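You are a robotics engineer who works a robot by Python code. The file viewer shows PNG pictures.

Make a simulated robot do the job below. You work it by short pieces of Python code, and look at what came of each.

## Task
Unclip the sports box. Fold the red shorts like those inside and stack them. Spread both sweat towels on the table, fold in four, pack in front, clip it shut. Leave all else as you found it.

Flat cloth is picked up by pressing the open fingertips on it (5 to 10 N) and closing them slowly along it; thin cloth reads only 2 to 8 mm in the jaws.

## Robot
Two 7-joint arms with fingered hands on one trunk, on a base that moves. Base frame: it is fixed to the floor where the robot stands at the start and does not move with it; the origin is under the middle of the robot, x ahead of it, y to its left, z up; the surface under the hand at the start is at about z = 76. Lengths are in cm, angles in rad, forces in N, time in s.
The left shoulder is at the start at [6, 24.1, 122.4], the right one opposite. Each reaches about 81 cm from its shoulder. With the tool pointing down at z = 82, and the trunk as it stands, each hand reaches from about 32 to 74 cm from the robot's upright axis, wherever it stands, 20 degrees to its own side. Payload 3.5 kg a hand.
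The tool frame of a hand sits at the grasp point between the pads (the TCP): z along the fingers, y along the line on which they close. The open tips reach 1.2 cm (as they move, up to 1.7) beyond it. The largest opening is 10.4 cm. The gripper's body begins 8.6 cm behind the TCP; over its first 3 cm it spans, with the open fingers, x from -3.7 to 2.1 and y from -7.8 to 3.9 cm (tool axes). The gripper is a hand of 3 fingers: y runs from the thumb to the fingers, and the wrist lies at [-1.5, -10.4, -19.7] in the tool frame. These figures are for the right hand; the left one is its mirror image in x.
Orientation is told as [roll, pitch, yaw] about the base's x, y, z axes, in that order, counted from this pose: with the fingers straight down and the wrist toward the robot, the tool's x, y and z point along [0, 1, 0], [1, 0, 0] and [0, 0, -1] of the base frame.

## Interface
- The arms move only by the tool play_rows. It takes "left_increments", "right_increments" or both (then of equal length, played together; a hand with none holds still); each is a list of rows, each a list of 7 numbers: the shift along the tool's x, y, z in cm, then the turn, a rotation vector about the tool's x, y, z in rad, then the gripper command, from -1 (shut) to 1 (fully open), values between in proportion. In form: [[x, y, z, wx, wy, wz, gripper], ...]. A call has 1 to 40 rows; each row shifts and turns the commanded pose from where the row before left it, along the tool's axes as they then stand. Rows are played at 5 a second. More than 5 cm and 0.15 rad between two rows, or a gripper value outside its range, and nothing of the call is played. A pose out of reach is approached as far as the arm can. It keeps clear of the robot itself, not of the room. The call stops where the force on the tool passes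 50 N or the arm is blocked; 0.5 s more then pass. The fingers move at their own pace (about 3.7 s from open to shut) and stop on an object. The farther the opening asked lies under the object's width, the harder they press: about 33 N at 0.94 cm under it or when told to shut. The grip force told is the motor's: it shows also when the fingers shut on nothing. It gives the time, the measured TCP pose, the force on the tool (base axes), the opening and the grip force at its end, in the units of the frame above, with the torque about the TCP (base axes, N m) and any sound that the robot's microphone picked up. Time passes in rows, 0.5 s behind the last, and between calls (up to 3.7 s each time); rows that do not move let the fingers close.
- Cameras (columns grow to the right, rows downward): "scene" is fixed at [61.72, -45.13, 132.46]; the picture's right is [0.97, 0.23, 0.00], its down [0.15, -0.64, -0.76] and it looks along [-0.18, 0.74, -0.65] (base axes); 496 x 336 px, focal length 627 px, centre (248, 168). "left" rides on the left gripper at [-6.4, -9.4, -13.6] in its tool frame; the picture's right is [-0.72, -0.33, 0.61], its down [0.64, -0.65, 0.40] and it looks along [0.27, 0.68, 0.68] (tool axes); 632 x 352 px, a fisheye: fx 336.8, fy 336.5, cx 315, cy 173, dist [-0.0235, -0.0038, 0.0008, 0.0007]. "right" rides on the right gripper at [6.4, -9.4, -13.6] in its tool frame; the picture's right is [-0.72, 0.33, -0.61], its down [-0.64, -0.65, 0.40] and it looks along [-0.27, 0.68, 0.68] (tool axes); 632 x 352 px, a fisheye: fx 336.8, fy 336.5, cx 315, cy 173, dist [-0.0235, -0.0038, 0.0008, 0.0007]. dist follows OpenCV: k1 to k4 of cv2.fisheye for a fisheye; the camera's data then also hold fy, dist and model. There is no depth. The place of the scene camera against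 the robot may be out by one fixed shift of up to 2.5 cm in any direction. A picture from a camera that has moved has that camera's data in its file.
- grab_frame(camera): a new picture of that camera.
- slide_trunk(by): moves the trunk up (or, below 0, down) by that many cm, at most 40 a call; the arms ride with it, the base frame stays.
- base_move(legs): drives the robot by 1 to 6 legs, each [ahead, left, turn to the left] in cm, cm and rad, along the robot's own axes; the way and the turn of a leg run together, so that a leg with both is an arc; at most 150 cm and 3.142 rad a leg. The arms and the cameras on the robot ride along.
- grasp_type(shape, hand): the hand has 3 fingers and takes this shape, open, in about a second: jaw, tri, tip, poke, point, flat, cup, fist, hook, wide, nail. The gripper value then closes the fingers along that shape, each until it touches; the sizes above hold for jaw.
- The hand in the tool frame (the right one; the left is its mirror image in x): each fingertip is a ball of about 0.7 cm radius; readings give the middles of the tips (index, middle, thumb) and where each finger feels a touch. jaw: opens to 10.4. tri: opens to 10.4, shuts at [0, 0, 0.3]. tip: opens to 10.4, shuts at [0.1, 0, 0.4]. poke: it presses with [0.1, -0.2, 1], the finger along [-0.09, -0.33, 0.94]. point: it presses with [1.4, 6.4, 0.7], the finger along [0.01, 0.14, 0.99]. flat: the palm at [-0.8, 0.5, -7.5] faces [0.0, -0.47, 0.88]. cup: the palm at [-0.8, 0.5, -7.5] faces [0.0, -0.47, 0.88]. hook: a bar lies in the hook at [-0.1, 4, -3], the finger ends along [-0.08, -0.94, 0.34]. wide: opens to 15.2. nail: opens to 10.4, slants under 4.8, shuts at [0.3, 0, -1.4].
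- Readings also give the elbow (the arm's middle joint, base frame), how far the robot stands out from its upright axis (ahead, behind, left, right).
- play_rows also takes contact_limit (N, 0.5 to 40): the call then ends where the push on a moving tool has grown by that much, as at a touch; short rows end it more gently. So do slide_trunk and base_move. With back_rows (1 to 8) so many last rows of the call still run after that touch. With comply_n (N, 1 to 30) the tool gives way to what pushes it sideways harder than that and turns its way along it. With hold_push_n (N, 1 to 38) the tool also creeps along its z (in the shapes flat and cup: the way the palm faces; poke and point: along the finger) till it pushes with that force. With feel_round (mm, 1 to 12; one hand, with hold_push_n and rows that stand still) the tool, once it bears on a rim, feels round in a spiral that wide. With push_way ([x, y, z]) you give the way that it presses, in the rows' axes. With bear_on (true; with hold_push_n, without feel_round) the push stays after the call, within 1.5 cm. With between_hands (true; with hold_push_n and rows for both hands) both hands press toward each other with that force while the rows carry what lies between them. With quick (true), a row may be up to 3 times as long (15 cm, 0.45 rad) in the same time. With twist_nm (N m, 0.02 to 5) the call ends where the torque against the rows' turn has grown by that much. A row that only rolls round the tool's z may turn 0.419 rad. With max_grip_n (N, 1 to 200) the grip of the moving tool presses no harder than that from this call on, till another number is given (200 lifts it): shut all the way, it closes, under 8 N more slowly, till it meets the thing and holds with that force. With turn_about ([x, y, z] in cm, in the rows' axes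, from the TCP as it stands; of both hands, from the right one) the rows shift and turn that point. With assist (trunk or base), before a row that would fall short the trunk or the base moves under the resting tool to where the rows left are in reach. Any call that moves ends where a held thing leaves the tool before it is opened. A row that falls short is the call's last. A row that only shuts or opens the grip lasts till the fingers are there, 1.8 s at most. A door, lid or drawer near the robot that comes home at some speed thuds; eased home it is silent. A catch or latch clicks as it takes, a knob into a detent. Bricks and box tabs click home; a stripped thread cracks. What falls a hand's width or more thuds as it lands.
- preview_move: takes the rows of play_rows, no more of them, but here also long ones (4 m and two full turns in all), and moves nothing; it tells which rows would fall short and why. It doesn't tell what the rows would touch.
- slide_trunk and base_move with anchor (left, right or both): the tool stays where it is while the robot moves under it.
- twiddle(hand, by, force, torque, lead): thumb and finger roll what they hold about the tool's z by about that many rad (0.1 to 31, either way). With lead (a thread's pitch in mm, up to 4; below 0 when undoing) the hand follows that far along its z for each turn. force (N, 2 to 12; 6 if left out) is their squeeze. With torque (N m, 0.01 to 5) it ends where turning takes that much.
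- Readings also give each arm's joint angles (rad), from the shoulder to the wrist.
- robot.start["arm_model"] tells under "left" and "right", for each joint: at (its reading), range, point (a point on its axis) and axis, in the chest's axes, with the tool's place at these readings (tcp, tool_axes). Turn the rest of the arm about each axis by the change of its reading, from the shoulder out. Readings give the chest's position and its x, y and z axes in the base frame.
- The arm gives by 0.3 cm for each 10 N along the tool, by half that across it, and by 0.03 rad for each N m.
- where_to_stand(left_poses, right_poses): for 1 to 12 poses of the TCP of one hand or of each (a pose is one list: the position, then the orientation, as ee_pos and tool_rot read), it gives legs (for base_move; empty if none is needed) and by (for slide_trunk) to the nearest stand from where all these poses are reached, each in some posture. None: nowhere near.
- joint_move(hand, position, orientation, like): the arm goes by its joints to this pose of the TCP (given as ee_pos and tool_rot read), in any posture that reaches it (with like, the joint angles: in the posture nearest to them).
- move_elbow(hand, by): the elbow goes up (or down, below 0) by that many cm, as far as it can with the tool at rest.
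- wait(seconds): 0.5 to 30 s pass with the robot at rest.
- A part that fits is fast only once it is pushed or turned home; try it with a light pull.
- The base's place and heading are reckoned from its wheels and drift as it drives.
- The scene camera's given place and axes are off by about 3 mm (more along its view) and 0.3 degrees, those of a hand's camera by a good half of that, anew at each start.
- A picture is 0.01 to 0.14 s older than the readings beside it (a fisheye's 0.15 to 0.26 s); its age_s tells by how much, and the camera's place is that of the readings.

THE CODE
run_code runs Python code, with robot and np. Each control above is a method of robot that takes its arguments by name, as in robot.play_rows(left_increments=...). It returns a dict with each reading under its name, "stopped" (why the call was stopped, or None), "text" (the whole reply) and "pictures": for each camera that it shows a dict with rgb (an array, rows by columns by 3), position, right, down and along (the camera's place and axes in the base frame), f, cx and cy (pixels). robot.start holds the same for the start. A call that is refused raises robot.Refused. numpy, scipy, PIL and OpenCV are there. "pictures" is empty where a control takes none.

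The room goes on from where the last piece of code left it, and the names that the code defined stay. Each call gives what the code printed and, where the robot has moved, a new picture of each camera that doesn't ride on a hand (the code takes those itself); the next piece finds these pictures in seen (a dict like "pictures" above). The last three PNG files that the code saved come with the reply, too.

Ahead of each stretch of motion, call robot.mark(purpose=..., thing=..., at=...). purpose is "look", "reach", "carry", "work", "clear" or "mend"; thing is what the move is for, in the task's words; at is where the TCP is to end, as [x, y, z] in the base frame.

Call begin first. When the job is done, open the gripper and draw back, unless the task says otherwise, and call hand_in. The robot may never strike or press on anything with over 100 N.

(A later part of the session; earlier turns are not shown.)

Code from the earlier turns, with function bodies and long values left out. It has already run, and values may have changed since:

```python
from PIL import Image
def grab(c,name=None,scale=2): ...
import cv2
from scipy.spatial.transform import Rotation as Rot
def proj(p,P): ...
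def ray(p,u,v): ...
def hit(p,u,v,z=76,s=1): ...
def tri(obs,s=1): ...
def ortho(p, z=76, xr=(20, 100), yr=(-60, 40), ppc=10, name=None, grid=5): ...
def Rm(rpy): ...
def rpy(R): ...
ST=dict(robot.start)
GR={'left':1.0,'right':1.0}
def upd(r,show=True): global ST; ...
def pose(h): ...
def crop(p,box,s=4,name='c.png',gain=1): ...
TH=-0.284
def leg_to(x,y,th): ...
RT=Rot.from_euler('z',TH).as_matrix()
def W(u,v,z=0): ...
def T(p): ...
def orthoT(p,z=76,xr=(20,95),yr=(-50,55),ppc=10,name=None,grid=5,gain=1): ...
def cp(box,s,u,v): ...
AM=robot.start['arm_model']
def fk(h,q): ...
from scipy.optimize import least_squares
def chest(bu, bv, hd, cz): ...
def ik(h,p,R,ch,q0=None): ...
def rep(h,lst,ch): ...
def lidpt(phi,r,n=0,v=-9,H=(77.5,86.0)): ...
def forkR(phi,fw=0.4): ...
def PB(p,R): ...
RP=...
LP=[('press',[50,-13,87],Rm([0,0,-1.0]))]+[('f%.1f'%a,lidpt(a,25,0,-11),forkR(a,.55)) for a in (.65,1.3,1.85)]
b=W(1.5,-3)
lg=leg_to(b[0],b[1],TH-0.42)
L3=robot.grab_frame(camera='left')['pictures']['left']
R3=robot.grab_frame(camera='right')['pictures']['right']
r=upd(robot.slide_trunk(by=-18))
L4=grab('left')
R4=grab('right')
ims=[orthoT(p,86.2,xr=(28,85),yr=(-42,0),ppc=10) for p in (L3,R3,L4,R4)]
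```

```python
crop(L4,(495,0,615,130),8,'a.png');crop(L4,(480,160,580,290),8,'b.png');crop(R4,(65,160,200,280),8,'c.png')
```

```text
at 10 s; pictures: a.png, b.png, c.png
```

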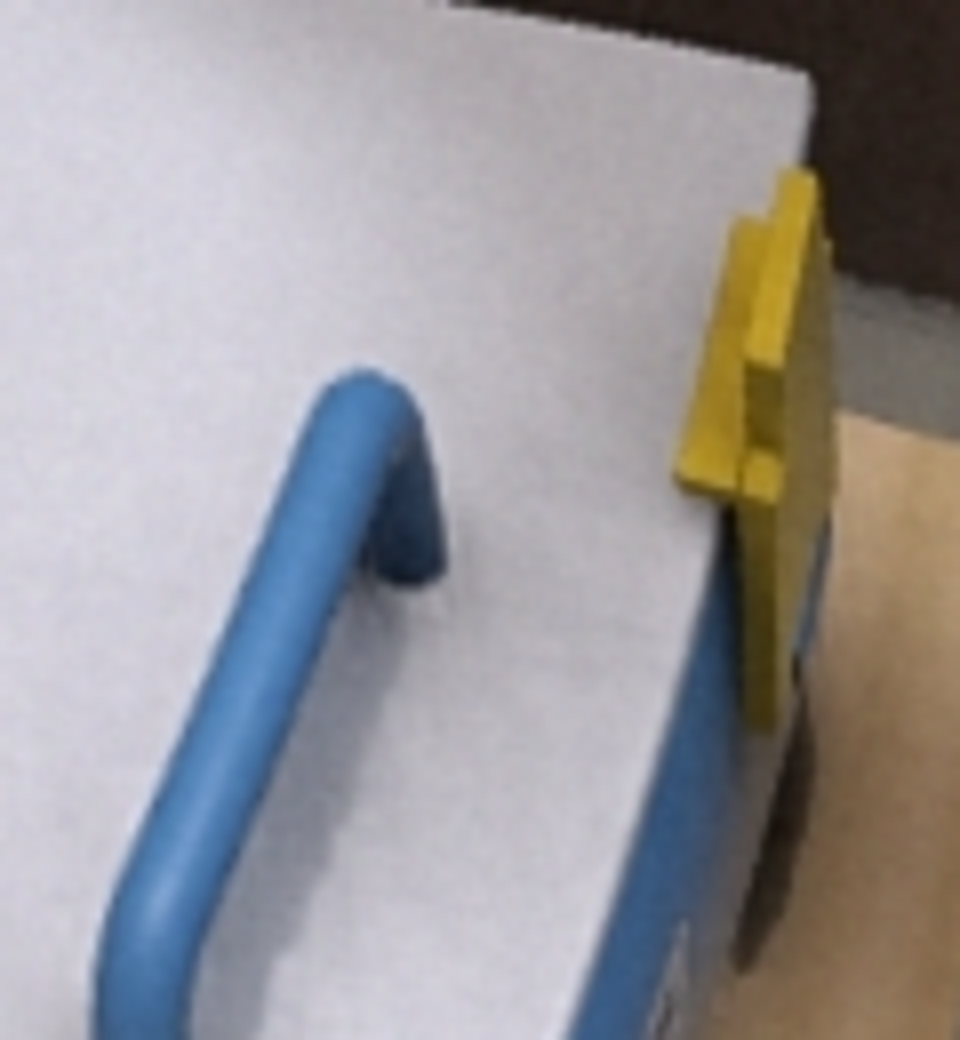

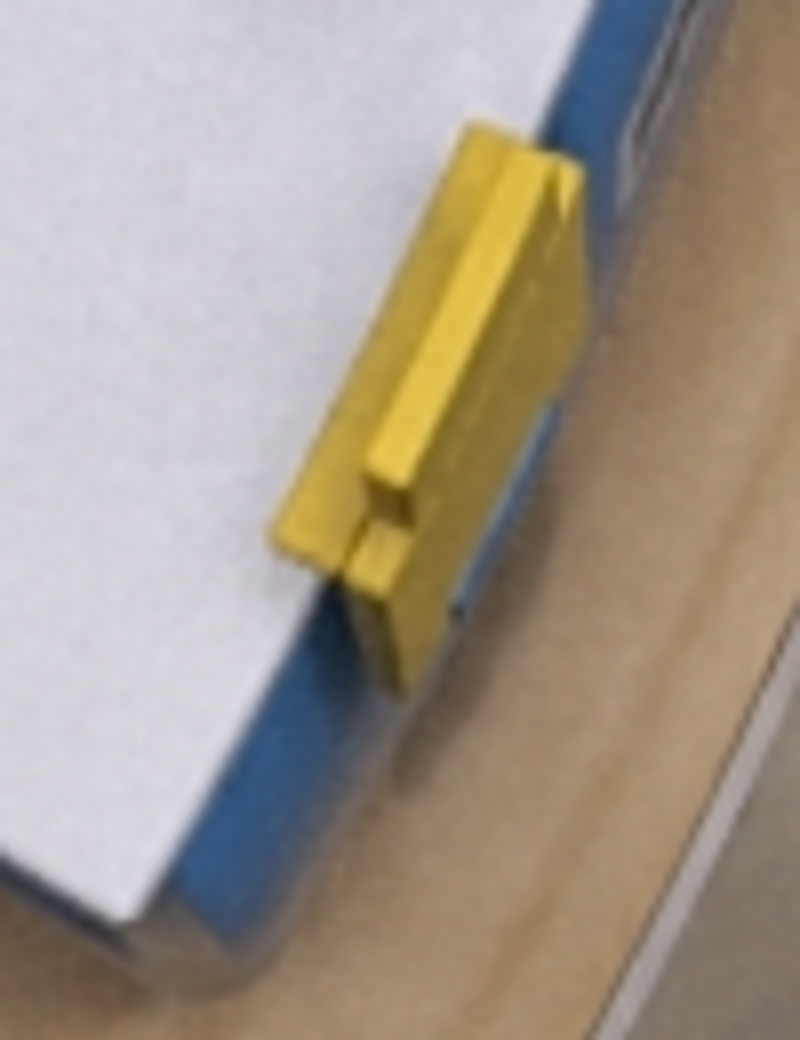

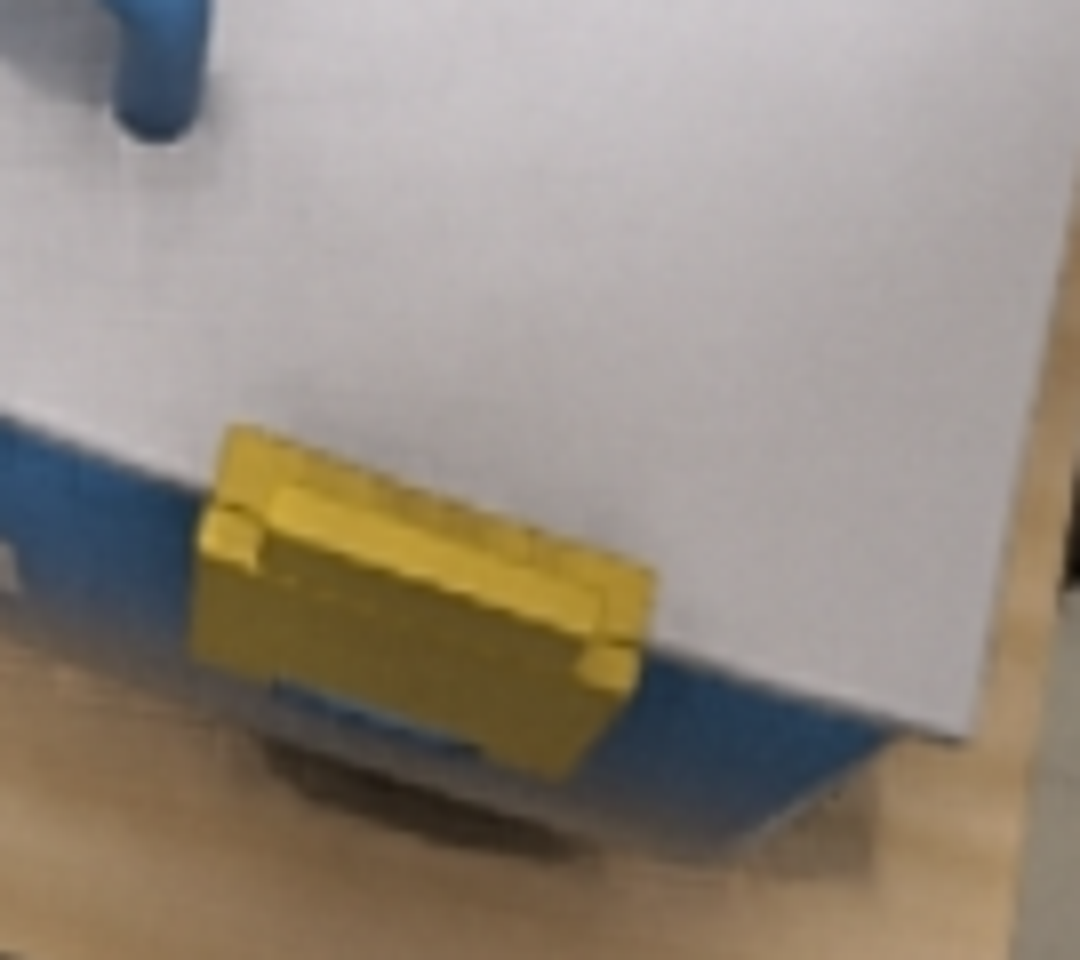

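```python
bl=(495,0);br=(65,160)
for nm,a,b in [('lid FR',(810,72),(970,738)),('tab front L',(781,368),(266,523)),('tab front R',(816,175),(590,634)),('tab back L',(747,360),(278,485)),('hook L',(674,470),(232,425)),('hook R',(735,216),(657,572)),('body top L',(778,502),(200,546)),('bot L',(777,735),(190,657)),('foot R',(410,562),(157,115))]:
    X,e=tri([(L4,*cp(bl,8,*a)),(R4,*cp(br,8,*b))]);print(nm,T(X).round(2),e)
b2=(480,160)
for nm,a,z in [('tab front L',(408,486),87.9),('tab front R',(551,155),87.9),('hook L',(272,535),86.5),('hook R',(472,122),86.5),('lid FL',(130,920),86.1)]:
    print(nm,T(hit(L4,*cp(b2,8,*a),z)).round(2))
print('handle',T(tri([(L4,1081,104),(R4,168,308)],2)[0]),T(tri([(L4,1026,245),(R4,12,238)],2)[0]))
print('table FR',T(tri([(L4,1252,118),(R4,376,621)],2)[0]))
```

```text
lid FR [ 36.08 -33.31  86.48] [0.17, 0.17]
tab front L [ 35.63 -26.28  88.19] [0.22, 0.22]
tab front R [ 35.51 -29.27  88.38] [0.19, 0.19]
tab back L [ 36.02 -26.3   88.15] [0.19, 0.19]
hook L [ 36.88 -25.71  86.71] [0.16, 0.16]
hook R [ 36.75 -29.96  86.78] [0.17, 0.17]
body top L [ 35.64 -25.68  86.68] [0.24, 0.24]
bot L [ 35.63 -25.67  82.47] [0.22, 0.22]
foot R [ 39.87 -24.04  85.95] [0.11, 0.11]
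tab front L [ 35.9  -10.15  87.9 ]
tab front R [ 35.9  -13.36  87.9 ]
hook L [37.16 -9.55 86.5 ]
hook R [ 37.04 -13.9   86.5 ]
lid FL [36.7  -5.97 86.1 ]
handle [ 40.05049919 -23.79095448  88.64      ] [ 40.39660919 -16.55408306  88.33      ]
table FR [ 32.62441883 -37.00088372  76.27      ]
at 10 s; pictures: none, as the robot has not moved
```

```python
from scipy.interpolate import PchipInterpolator
def tp(h):
    p,R=pose(h);return RT.T@p,RT.T@R
def gw(w): return float(np.clip(2*w/10.4-1,-1,1))
def show():
    for h in ('left','right'):
        p,R=tp(h);print(' ',h,p.round(2),rpy(R).round(2),'F',T(ST[h+'_force']).round(1),'w',ST[h+'_gripper_width'],'gf',ST[h+'_gripper_force'])
KN=('clock','left_ee','right_ee','left_tool','right_tool','left_force:','right_force:','left_ft','right_ft','left_gripper','right_gripper','left_shape','right_shape','left_fingertips','right_fingertips','left_joint','right_joint','left_elbow','right_elbow','trunk travel','robot x','stands out','chest')
def U(r,sh=True):
    ST.update({k:v for k,v in r.items() if k!='pictures'})
    if sh:
        print('t',r.get('clock'),'stopped:',r.get('stopped'));show()
    for l in r['text'].split('\n'):
        if l and not l.startswith(KN): print('  |',l)
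    return r
def keys2poses(p0,R0_,g0,keys,N=None):
    # keys: (row index, pos, R, grip) ; None keeps the value before
    ts=[0];P=[p0];Rs=[R0_];G=[g0]
    for t,p,R,g in keys:
        ts.append(t);P.append(P[-1] if p is None else np.array(p,float))
        Rs.append(Rs[-1] if R is None else (Rm(R) if np.ndim(R)==1 else R));G.append(G[-1] if g is None else g)
    N=N or int(np.ceil(ts[-1]));tt=np.clip(np.arange(1,N+1),0,ts[-1]);ts=np.array(ts,float)
    rv=np.array([Rot.from_matrix(R@R0_.T).as_rotvec() for R in Rs])
    pp=PchipInterpolator(ts,np.array(P))(tt);rr=PchipInterpolator(ts,rv)(tt)
    gg=[G[min(int(np.searchsorted(ts,t-1e-9)),len(G)-1)] for t in tt]
    return [(pp[i],Rot.from_rotvec(rr[i]).as_matrix()@R0_,gg[i]) for i in range(N)]
def poses2rows(p,R,poses):
    rows=[]
    for q,S,g in poses:
        rows.append([*map(float,R.T@(q-p)),*map(float,Rot.from_matrix(R.T@S).as_rotvec()),float(g)]);p,R=q,S
    return rows
def build(left=None,right=None):
    ks={h:k for h,k in (('left',left),('right',right)) if k};sc=1.0
    while True:
        N=int(np.ceil(max(k[-1][0] for k in ks.values())*sc-1e-9));out={}
        for h,k in ks.items():
            p,R=tp(h);out[h]=poses2rows(p,R,keys2poses(p,R,GR[h],[(t*sc,a,b,c) for t,a,b,c in k],N))
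        m=max(max(np.linalg.norm(r[:3])/4.9,np.linalg.norm(r[3:6])/0.147) for v in out.values() for r in v)
        if m<=1: return out
        sc*=max(1.04,m**0.7)
def play(out,sh=True,**kw):
    N=len(next(iter(out.values())))
    for i in range(0,N,40):
        r=robot.play_rows(**{h+'_increments':v[i:i+40] for h,v in out.items()},**kw)
        for h,v in out.items(): GR[h]=v[i:i+40][-1][6]
        U(r,sh)
        if r['stopped']: break
    return r
def prev(out):
    r=robot.preview_move(**{h+'_increments':v[:40] for h,v in out.items()});print('PREVIEW',len(next(iter(out.values()))),r['text']);return r
def mv(left=None,right=None,sh=True,**kw): return play(build(left,right),sh,**kw)
def mark(purpose,thing,p): robot.mark(purpose=purpose,thing=thing,at=[float(x) for x in RT@np.array(p,float)])
def still(h,n,g=None,**kw):
    hs=('left','right') if h=='both' else (h,)
    return play({k:[[0,0,0,0,0,0,GR[k] if g is None else g]]*n for k in hs},**kw)
BY=-0.023
o=build(left=[(7,[56,-13,92],[0,0,-0.6],1),(11,[58,-14,88.2],None,1)],right=[(8,[35.6,-28,93],[0,0,BY],gw(2.6)),(12,[35.75,-27.55,90.2],None,gw(2.6))])
prev(o)
```

```text
PREVIEW 12 every row is in reach
left fingertips at the last pose, as now bent (base frame): [[54.9, -34.6, 87.8], [56.3, -33.6, 87.7], [48.0, -25.1, 87.9]]
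right fingertips at the last pose, as now bent (base frame): [[32.3, -37.6, 89.8], [31.8, -39.3, 89.7], [20.9, -34.7, 89.9]]
at 10 s; pictures: scene
```

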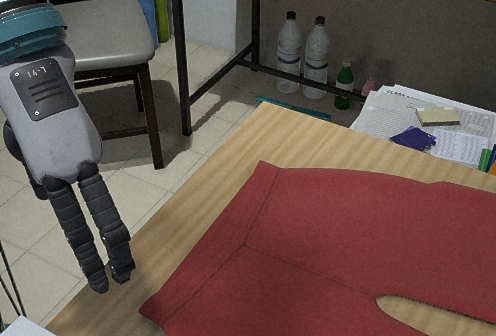

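```python
mark('reach','right clip of the sports box',[35.75,-27.55,90.2])
play(o)
mark('work','sports box (steady it)',[58,-14,87.1])
r=play({'left':[[0,0,0.3,0,0,0,1]]*3+[[0,0,0,0,0,0,1]]*3},hold_push_n=15,bear_on=True)
print(ST['left_fingertips'],ST['right_fingertips'])
R5=grab('right');L5=grab('left')
```

```text
t 12.9 stopped: None
  left [ 57.98 -14.06  88.1 ] [-0.    0.   -0.59] F [ 0.3 -0.3  0. ] w 10.36 gf 0.2
  right [ 35.68 -27.57  90.1 ] [-0.    0.   -0.02] F [0.5 0.8 0.2] w 2.63 gf 0.1
  | left joints allow a turn about the tool's z of: [1.571, -1.745]
  | right joints allow a turn about the tool's z of: [0.698, -3.84]
t 14.6 stopped: None
  left [ 58.11 -14.14  87.12] [ 0.   -0.03 -0.6 ] F [-3.2  3.6 14.8] w 9.8 gf 0.0
  right [ 35.59 -27.49  90.16] [-0.   -0.   -0.02] F [0.8 0.4 0.1] w 2.63 gf 0.1
  | left_mean force: [-1.94, 4.56, 16.35]
  | left_still pressing with: 15
  | left_touch: [-, [0.88, 6.38, 1.06], [0.11, -5.97, 0.82]]
  | right_mean force: [0.79, 0.15, 0.14]
  | left joints allow a turn about the tool's z of: [1.396, -1.571]
[[-0.58, 5.74, 0.27], [1.09, 6.15, 0.45], [0.04, -6.01, 0.1]] [[0.6, 1.95, 0.29], [-1.08, 1.97, 0.42], [-0.02, -2.11, 0.3]]
at 15 s; pictures: scene, right.png, left.png
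```

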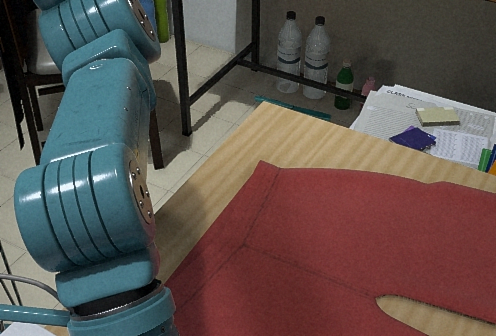

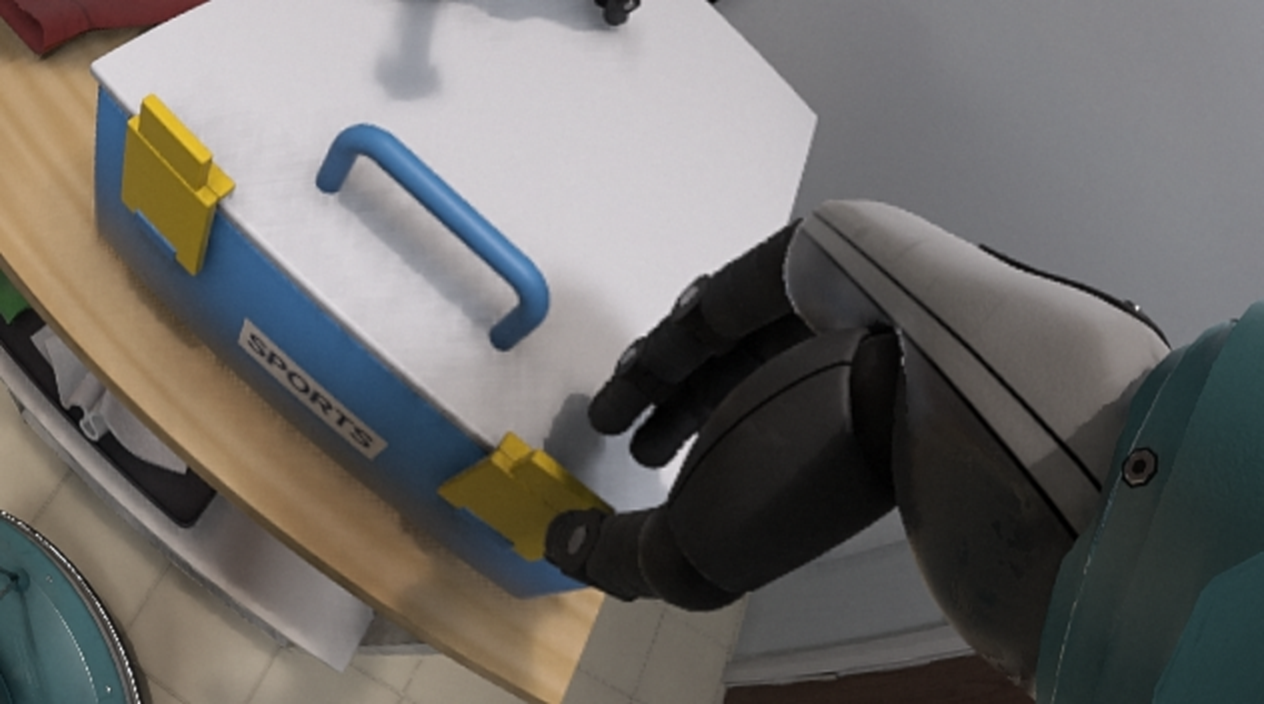

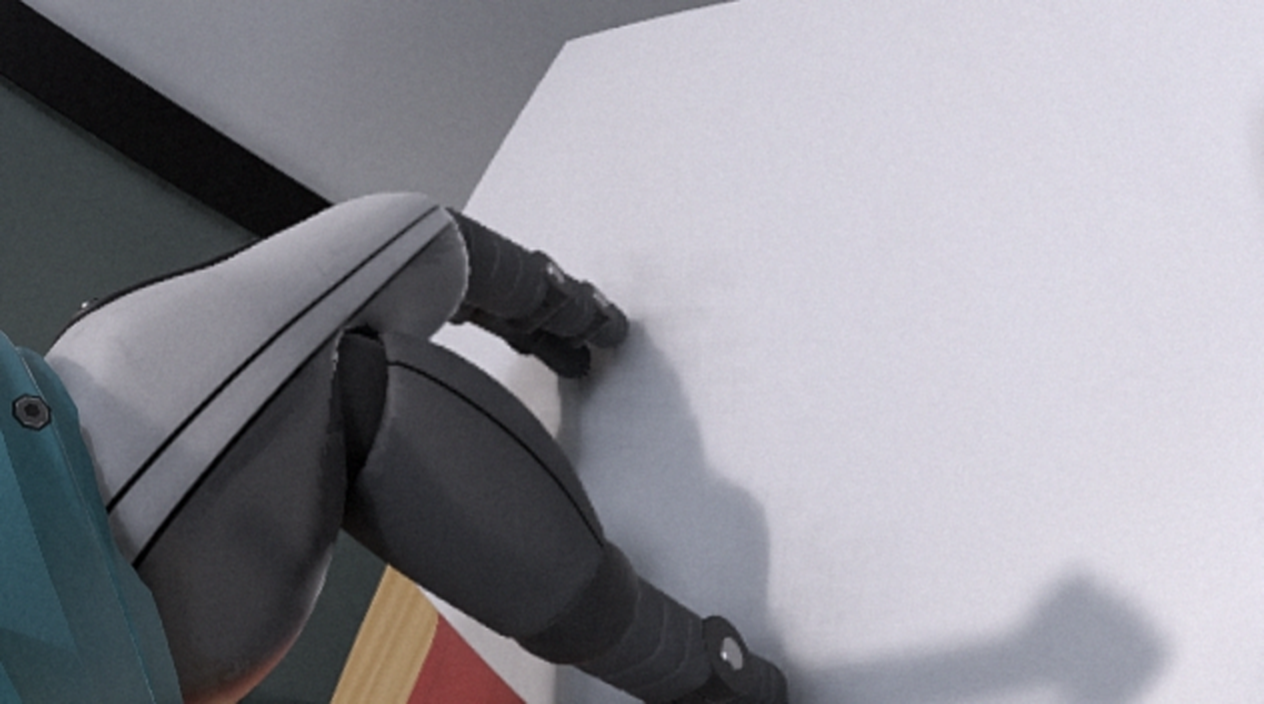

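```python
mark('work','right clip of the sports box',[31.1,-27.45,87.0])
r=mv(right=[(4,[35.55,-27.55,87.78],[0,0,BY],None)],contact_limit=6)
if not r['stopped']:
    r=mv(right=[(2,[34.7,-27.53,87.76],None,None),(8,[33.0,-27.5,87.76],None,None),(13,[31.1,-27.45,87.05],None,None)])
R5=grab('right')
```

```text
t 16.9 stopped: None
  left [ 58.14 -14.2   87.17] [ 0.   -0.03 -0.61] F [-1.4  0.3 15.2] w 9.43 gf 0.1
  right [ 35.7  -27.55  87.76] [ 0.    0.   -0.03] F [-0.3  0.3 -0.7] w 2.63 gf 0.1
  | left_still pressing with: 15
  | left_touch: [-, [0.96, 6.32, 1.12], [-0.39, -6.16, 0.83]]
  | right joints allow a turn about the tool's z of: [0.524, -3.665]
t 20.3 stopped: None
  left [ 58.24 -14.3   87.18] [ 0.   -0.03 -0.6 ] F [ 1.2 -0.4 14.4] w 9.32 gf 0.1
  right [ 31.09 -27.47  87.05] [ 0.    0.   -0.03] F [0.1 0.1 0.4] w 2.55 gf 0.0
  | left_still pressing with: 15
  | left_touch: [-, [0.89, 6.18, 1.04], [-0.32, -6.13, 0.77]]
  | right_touch: [-, [-0.84, 2.51, 0.93], -]
  | right joints allow a turn about the tool's z of: [0.698, -4.014]
at 21 s; pictures: scene, right.png
```

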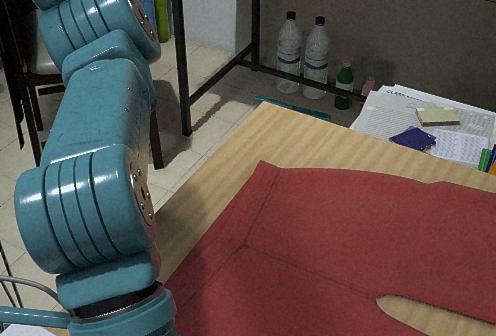

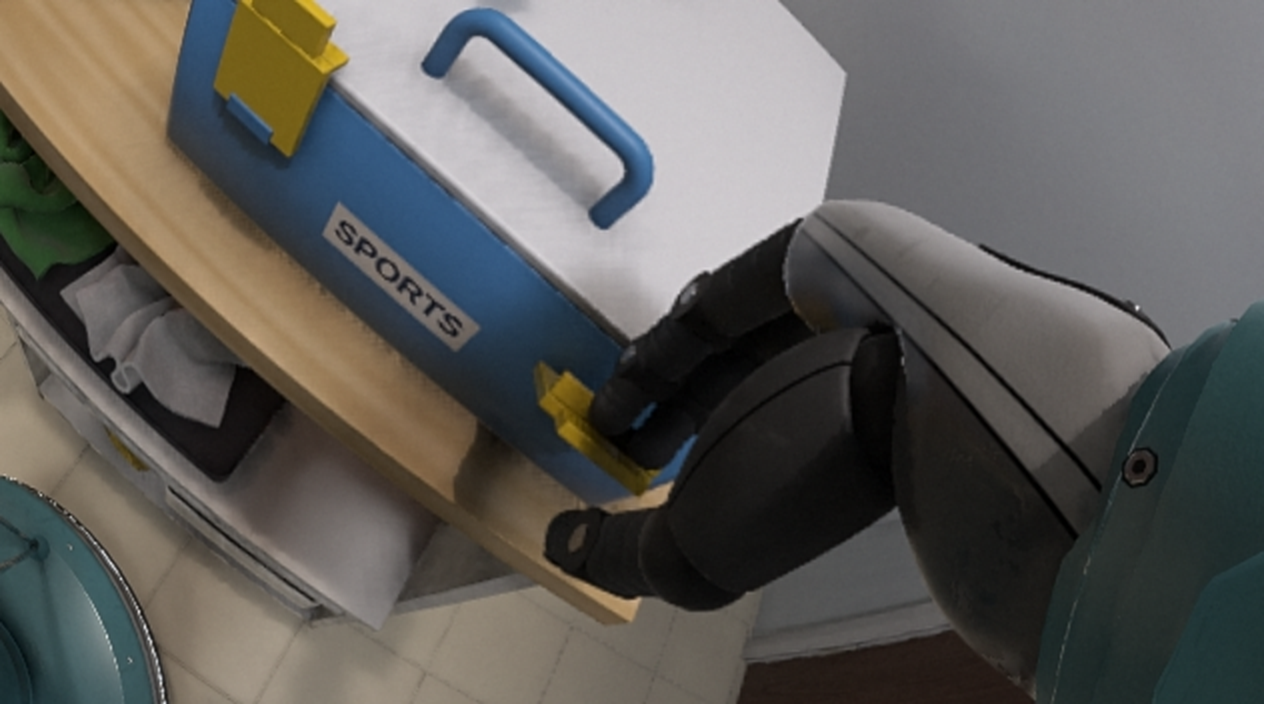

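```python
mark('reach','left clip of the sports box',[36,-11.55,87.7])
o=build(right=[(3,[31.2,-27,90.2],[0,0,BY],None),(9,[35.2,-13,91],None,None),(12,[36.0,-11.55,89.8],None,None)])
prev(o);play(o)
R6=grab('right')
```

```text
PREVIEW 12 every row is in reach
right fingertips at the last pose, as now bent (base frame): [[33.3, -21.2, 89.3], [32.8, -22.8, 89.3], [29.2, -20.5, 89.5]]
t 24.2 stopped: None
  left [ 58.21 -14.28  87.21] [ 0.   -0.03 -0.6 ] F [ 1.  -0.2 15.2] w 9.32 gf 0.0
  right [ 35.95 -11.51  89.75] [ 0.    0.   -0.02] F [0.3 0.2 0.1] w 2.66 gf 0.0
  | left_still pressing with: 15
  | left_touch: [-, [0.98, 6.06, 1.22], [-0.42, -6.25, 0.87]]
  | right joints allow a turn about the tool's z of: [0.175, -2.793]
at 25 s; pictures: scene, right.png
```

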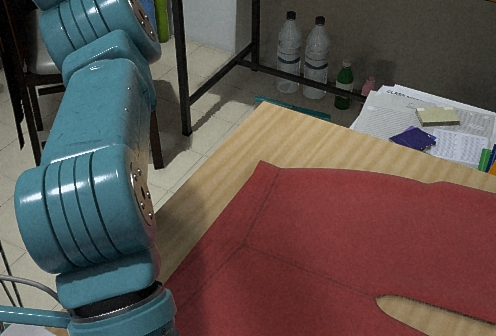

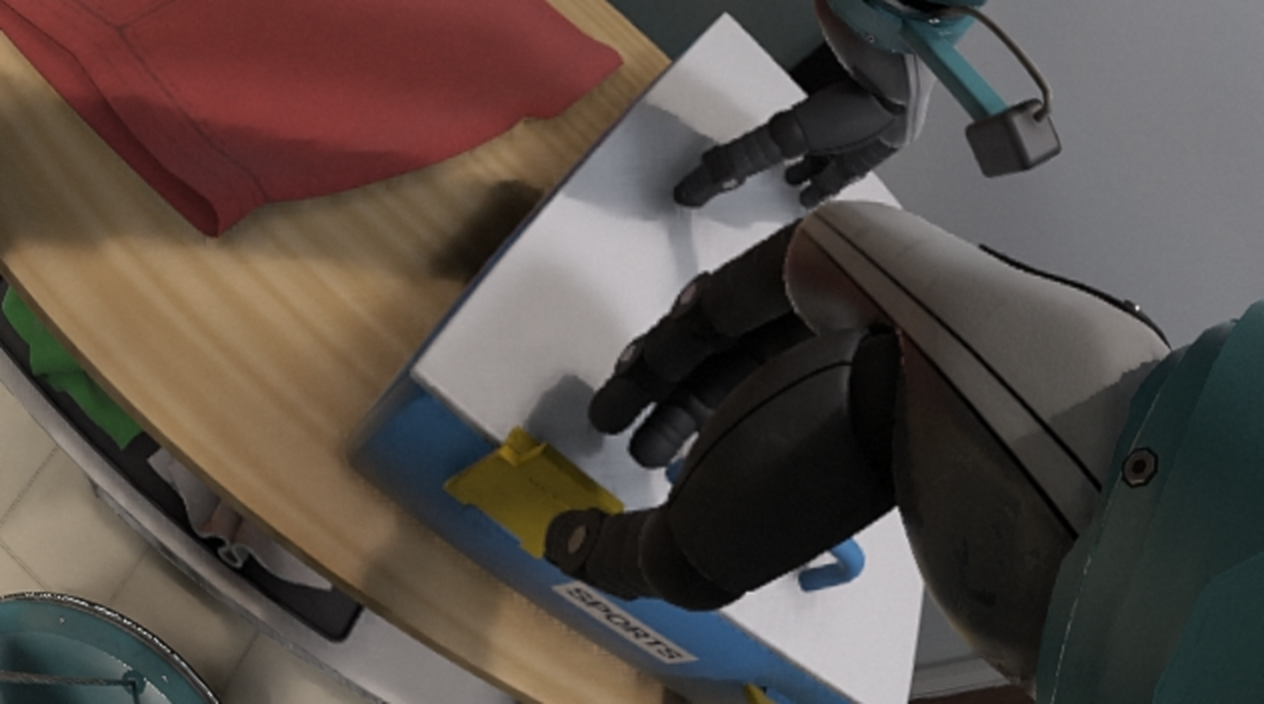

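```python
mark('work','left clip of the sports box',[31.5,-11.45,87.0])
r=mv(right=[(4,[35.95,-11.55,87.75],[0,0,BY],None)],contact_limit=6)
if not r['stopped']:
    o=build(right=[(2,[35.1,-11.53,87.74],None,None),(8,[33.4,-11.5,87.74],None,None),(13,[31.5,-11.45,87.05],None,None)])
    prev(o);r=play(o)
R6=grab('right')
```

```text
t 26.2 stopped: None
  left [ 58.2  -14.25  87.19] [ 0.   -0.03 -0.6 ] F [ 0.5  0.1 15.3] w 9.29 gf 0.1
  right [ 35.89 -11.57  87.77] [ 0.    0.   -0.02] F [-0.1  0.5  0.4] w 2.66 gf 0.0
  | left_still pressing with: 15
  | left_touch: [-, [0.93, 6.27, 1.05], [-0.36, -6.19, 0.77]]
  | right joints allow a turn about the tool's z of: [0.175, -2.269]
PREVIEW 13 every row is in reach
right fingertips at the last pose, as now bent (base frame): [[29.1, -19.9, 86.6], [28.6, -21.5, 86.6], [25.1, -19.2, 86.7]]
t 29.8 stopped: None
  left [ 58.14 -14.22  87.19] [ 0.   -0.02 -0.6 ] F [-1.   1.3 14. ] w 9.25 gf 0.1
  right [ 31.55 -11.5   87.03] [ 0.    0.   -0.02] F [-0.4 -0.3  1.4] w 2.59 gf 0.1
  | left_still pressing with: 15
  | left_touch: [-, [0.9, 6.2, 1.06], [-0.37, -6.08, 0.91]]
  | right_touch: [-, [-0.69, 2.52, 0.92], -]
  | right joints allow a turn about the tool's z of: [0.0, -4.189]
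at 30 s; pictures: scene, right.png
```

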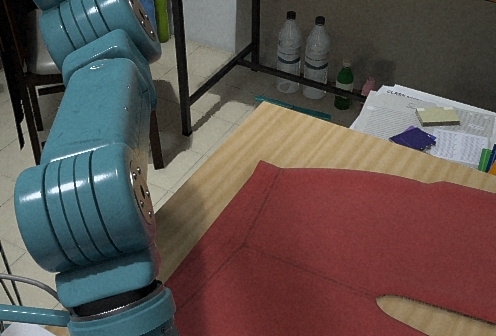

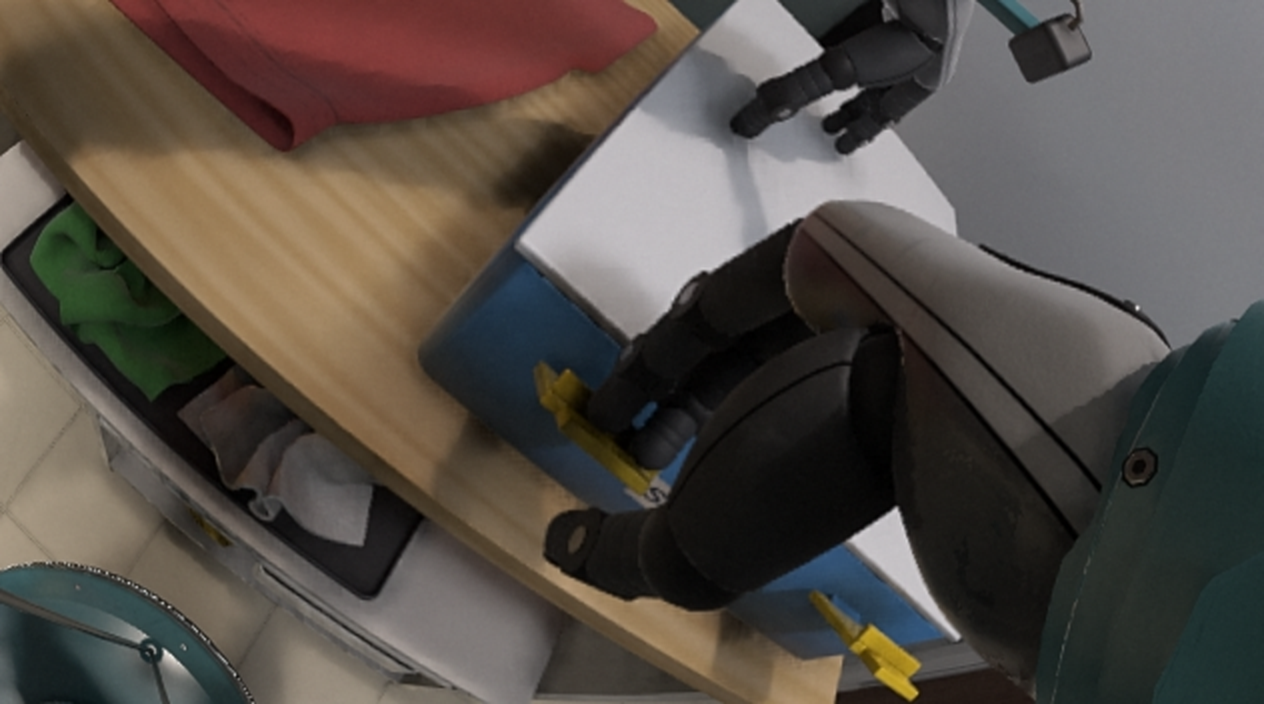

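```python
R5b=R5
print(T(tri([(R5,641,157),(R4,168,305),(L4,1081,104)],2)[0]),T(tri([(R5,484,22),(R4,12,238),(L4,1026,245)],2)[0]))
RB=Rot.from_euler('z',BY).as_matrix()
HG=np.array([78.8,-7.1,85.9])   # hinge line at the lid's left edge
def LP_(phi,r,n,s): return HG+RB@np.array([-r*np.cos(phi)+n*np.sin(phi),-s,r*np.sin(phi)+n*np.cos(phi)])
def FK_(phi): return RB@forkR(phi,np.interp(phi,[0.45,1.85],[0.35,0.55]))
print(LP_(0,42.2,0,0),LP_(0,38.3,3,14))
P0=LP_(0.45,26,0,2.4);F0=FK_(0.45);pre=P0-7*F0[:,2];print(P0,pre,rpy(F0))
o=build(left=[(2,[58,-13.5,90],None,1),(7,[55,-5,96.5],Rot.from_rotvec(0.45*Rot.from_matrix(F0@tp('left')[1].T).as_rotvec()).as_matrix()@tp('left')[1],gw(4)),(15,pre,F0,gw(4))],
        right=[(3,[31.8,-12.5,90.5],None,gw(3.4)),(9,[39,-19.5,93],[0,-0.1,BY],None),(15,[40.2,-20,88.4],None,None)])
prev(o)
```

```text
[ 40.00364409 -23.52336412  89.03      ] [ 40.33740417 -16.52969525  88.69      ]
[36.61116141 -6.12948557 85.9       ] [ 40.18815829 -20.21547483  88.9       ]
[55.33937231 -8.96094533 97.20910389] [53.09094818 -2.33187384 97.20910389] [-1.57079633 -1.12079633  0.327     ]
PREVIEW 20 every row is in reach
left fingertips at the last pose, as now bent (base frame): [[52.4, -17.4, 102.0], [54.0, -17.4, 101.3], [47.8, -17.2, 91.6]]
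right fingertips at the last pose, as now bent (base frame): [[35.1, -30.5, 88.2], [34.6, -32.0, 88.2], [31.0, -29.8, 87.9]]
at 33 s; pictures: scene
```

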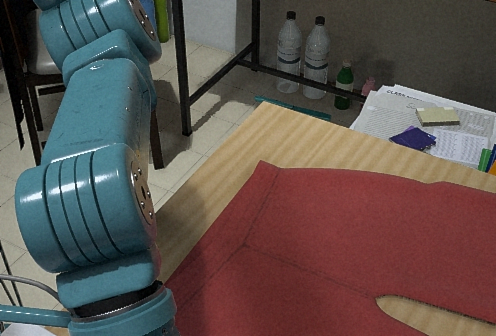

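```python
mark('reach','lid handle of the sports box',[40.2,-20,88.4])
play(o)
r=still('right',4,-1,max_grip_n=25)
print(ST['right_fingertips'])
R7=grab('right');L7=grab('left')
```

```text
t 37.9 stopped: None
  left [53.08 -2.26 96.5 ] [-1.52 -1.1   0.29] F [-0.8  1.9  0.9] w 4.11 gf 0.1
  right [ 40.14 -19.99  88.47] [ 0.   -0.1  -0.02] F [ 0.6 -0.  -0.5] w 3.48 gf 0.1
  | left joints allow a turn about the tool's z of: [3.491, -1.222]
  | right joints allow a turn about the tool's z of: [0.524, -3.665]
t 40.4 stopped: None
  left [53.08 -2.26 96.5 ] [-1.52 -1.1   0.29] F [-0.8  1.5  0.9] w 4.11 gf 0.1
  right [ 40.13 -20.01  88.35] [ 0.   -0.1  -0.02] F [ 0.2  0.6 -0.4] w 0.0 gf 25.0
  | left_mean force: [-0.13, 1.71, 0.79]
  | right_mean force: [0.75, -0.09, -0.45]
  | right_touch: [[0.57, 0.28, -0.53], [-1.05, 0.2, -0.42], [0.19, -0.35, -0.51]]
  | right joints allow a turn about the tool's z of: [0.524, -3.665]
[[0.82, 0.28, 0.35], [-1.13, 0.02, 0.2], [-0.04, -0.52, 0.07]]
at 40 s; pictures: scene, right.png, left.png
```

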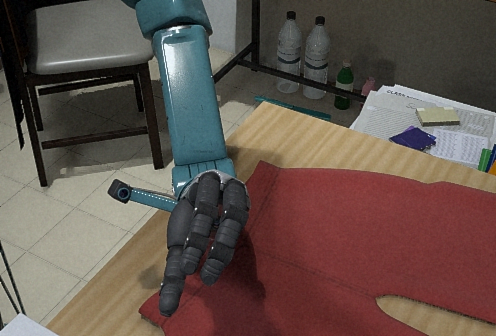

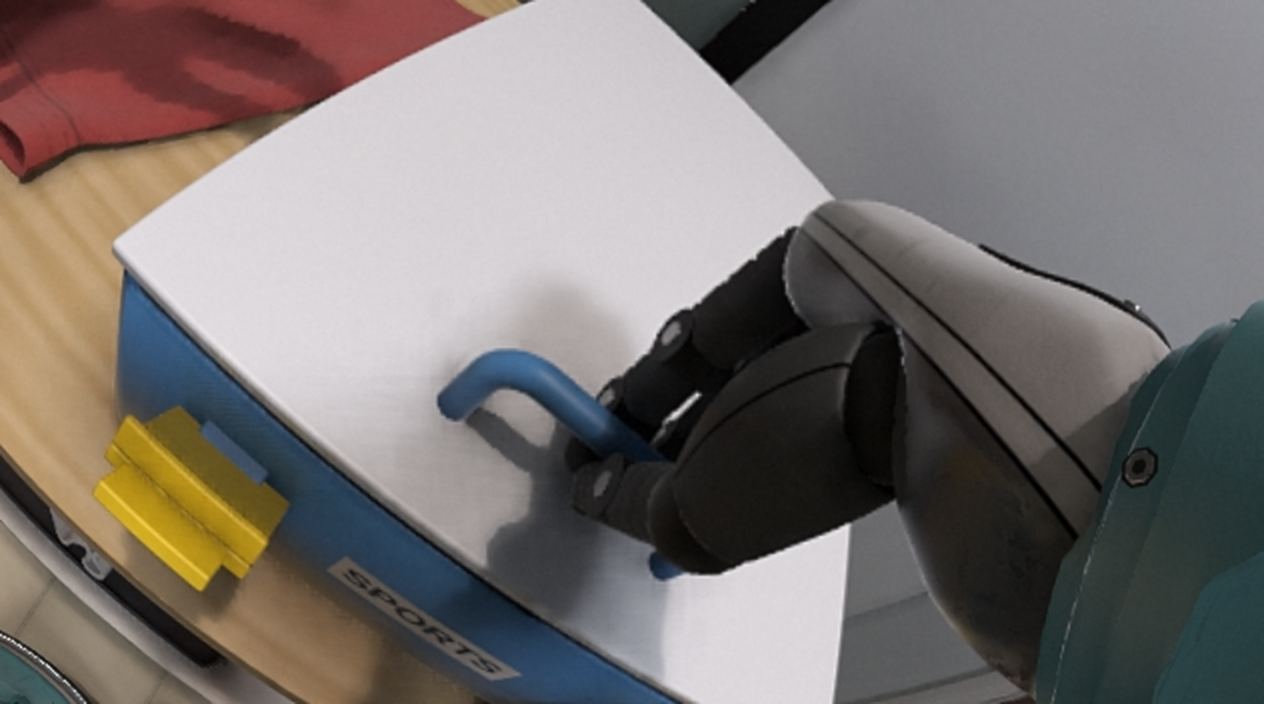

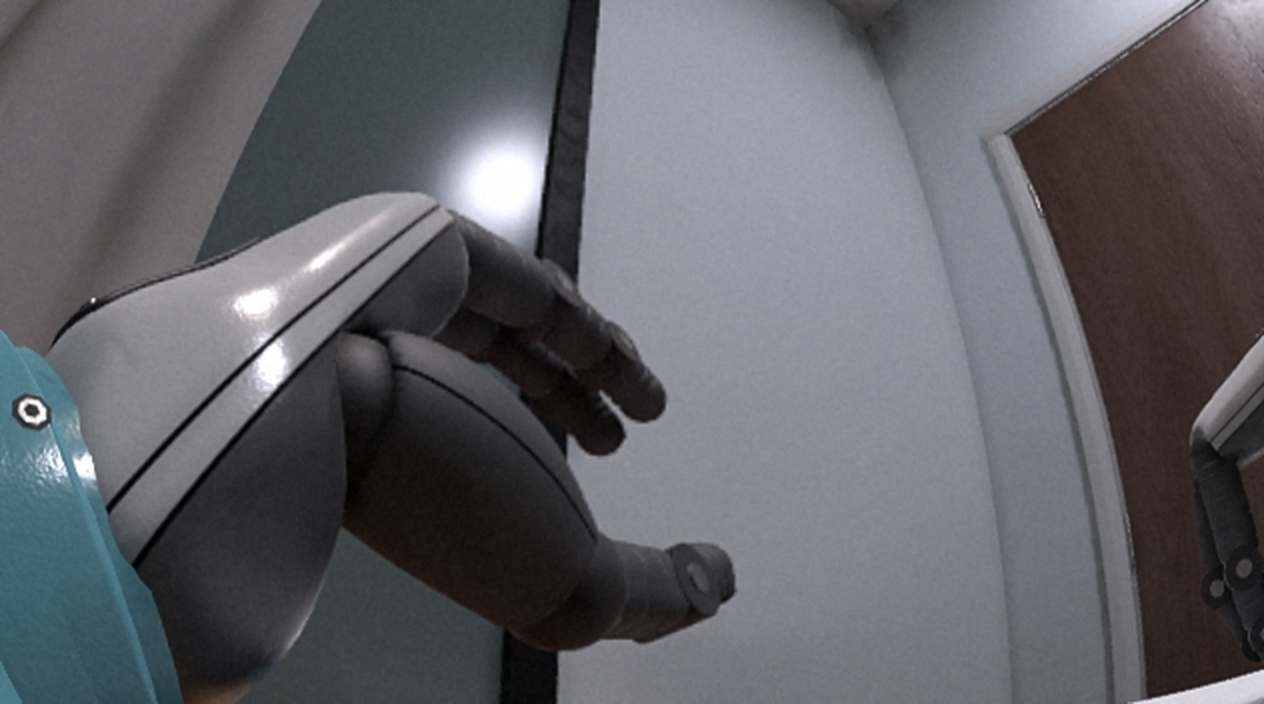

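```python
p0,_=tp('right');d0=p0-LP_(0,38.3,3.2,14)
ks=[(t,LP_(a,38.3,3.2,14)+d0,[0,-0.1+0.12*a/0.45,BY],None) for t,a in [(3,0.03),(6,0.13),(9,0.27),(12,0.40),(14,0.45)]]
o=build(right=ks);prev(o)
mark('work','lid of the sports box',ks[-1][1])
r=play(o,comply_n=8)
R7=grab('right');L7=grab('left')
```

```text
PREVIEW 14 every row is in reach
right fingertips at the last pose, as now bent (base frame): [[38.4, -31.4, 104.4], [37.6, -33.2, 104.5], [37.4, -31.9, 104.6]]
t 43.8 stopped: None
  left [53.13 -2.28 96.47] [-1.52 -1.1   0.29] F [-0.2  1.5  0.4] w 4.11 gf 0.1
  right [ 45.45 -20.14 104.71] [-0.    0.02 -0.03] F [ 2.4 -0.  -3.2] w 0.0 gf 25.3
  | right_touch: [[0.83, 0.63, -1.09], [-0.95, 0.09, -0.25], [0.13, -0.1, -0.46]]
  | right joints allow a turn about the tool's z of: [0.524, -2.269]
at 44 s; pictures: scene, right.png, left.png
```

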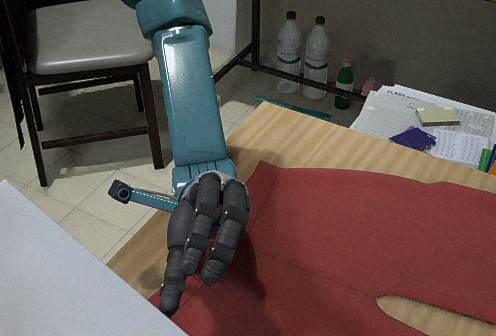

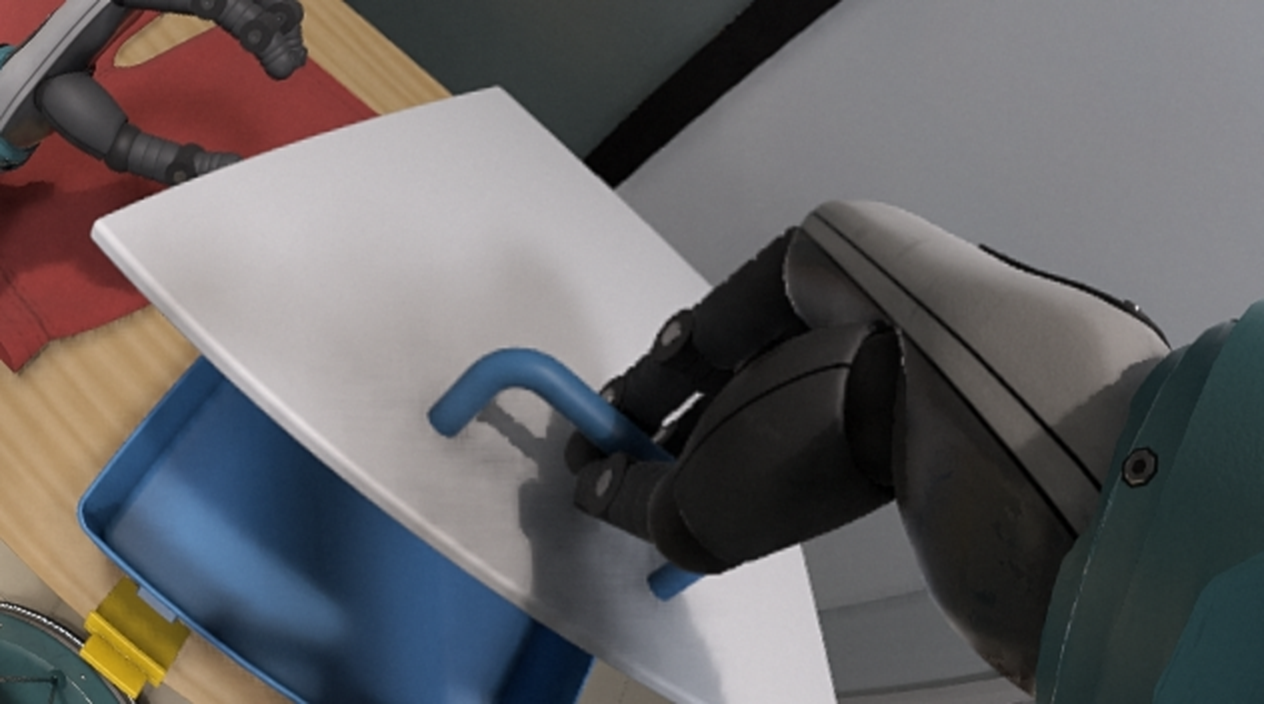

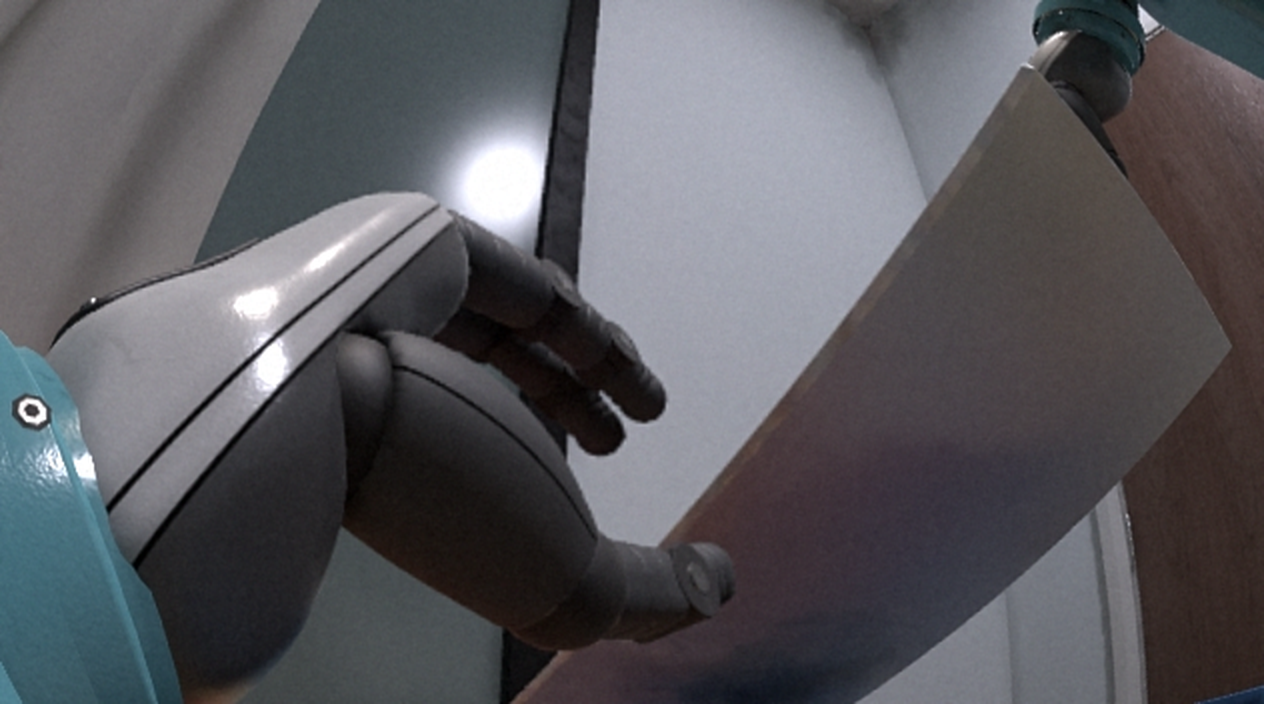

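```python
def overlay(p,lines,name,s=2,pts=None):
    im=np.array(Image.fromarray(p['rgb']).resize((p['rgb'].shape[1]*s,p['rgb'].shape[0]*s),Image.LANCZOS))
    for L in lines:
        L=np.array(L,float)
        for a,b in zip(L[:-1],L[1:]):
            Q=np.array([RT@(a+(b-a)*t) for t in np.linspace(0,1,20)]);uv=(proj(p,Q)+.5)*s-.5
            for c,d in zip(uv[:-1],uv[1:]):
                if abs(c).max()<3000 and abs(d).max()<3000: cv2.line(im,tuple(np.round(c).astype(int)),tuple(np.round(d).astype(int)),(0,255,0),1)
    for q in (pts if pts is not None else []):
        c=(proj(p,RT@np.array(q,float))+.5)*s-.5
        if abs(c).max()<3000: cv2.circle(im,tuple(np.round(c).astype(int)),4,(255,255,0),1)
    Image.fromarray(im).save(name)
def lidlines(a): return [[LP_(a,0,.2,0),LP_(a,42.2,.2,0),LP_(a,42.2,.2,27.3),LP_(a,0,.2,27.3),LP_(a,0,.2,0)]]
overlay(L7,lidlines(.45),'a.png',pts=[P0]);overlay(R7,lidlines(.45),'b.png',pts=[P0])
print(T(tri([(L7,1027,63),(R7,95,221)],2)[0]),LP_(.45,42.2,.2,0))
```

```text
[ 41.43704637  -7.02066864 105.79      ] [ 40.89815264  -6.22810376 104.43563496]
at 44 s; pictures: a.png, b.png
```

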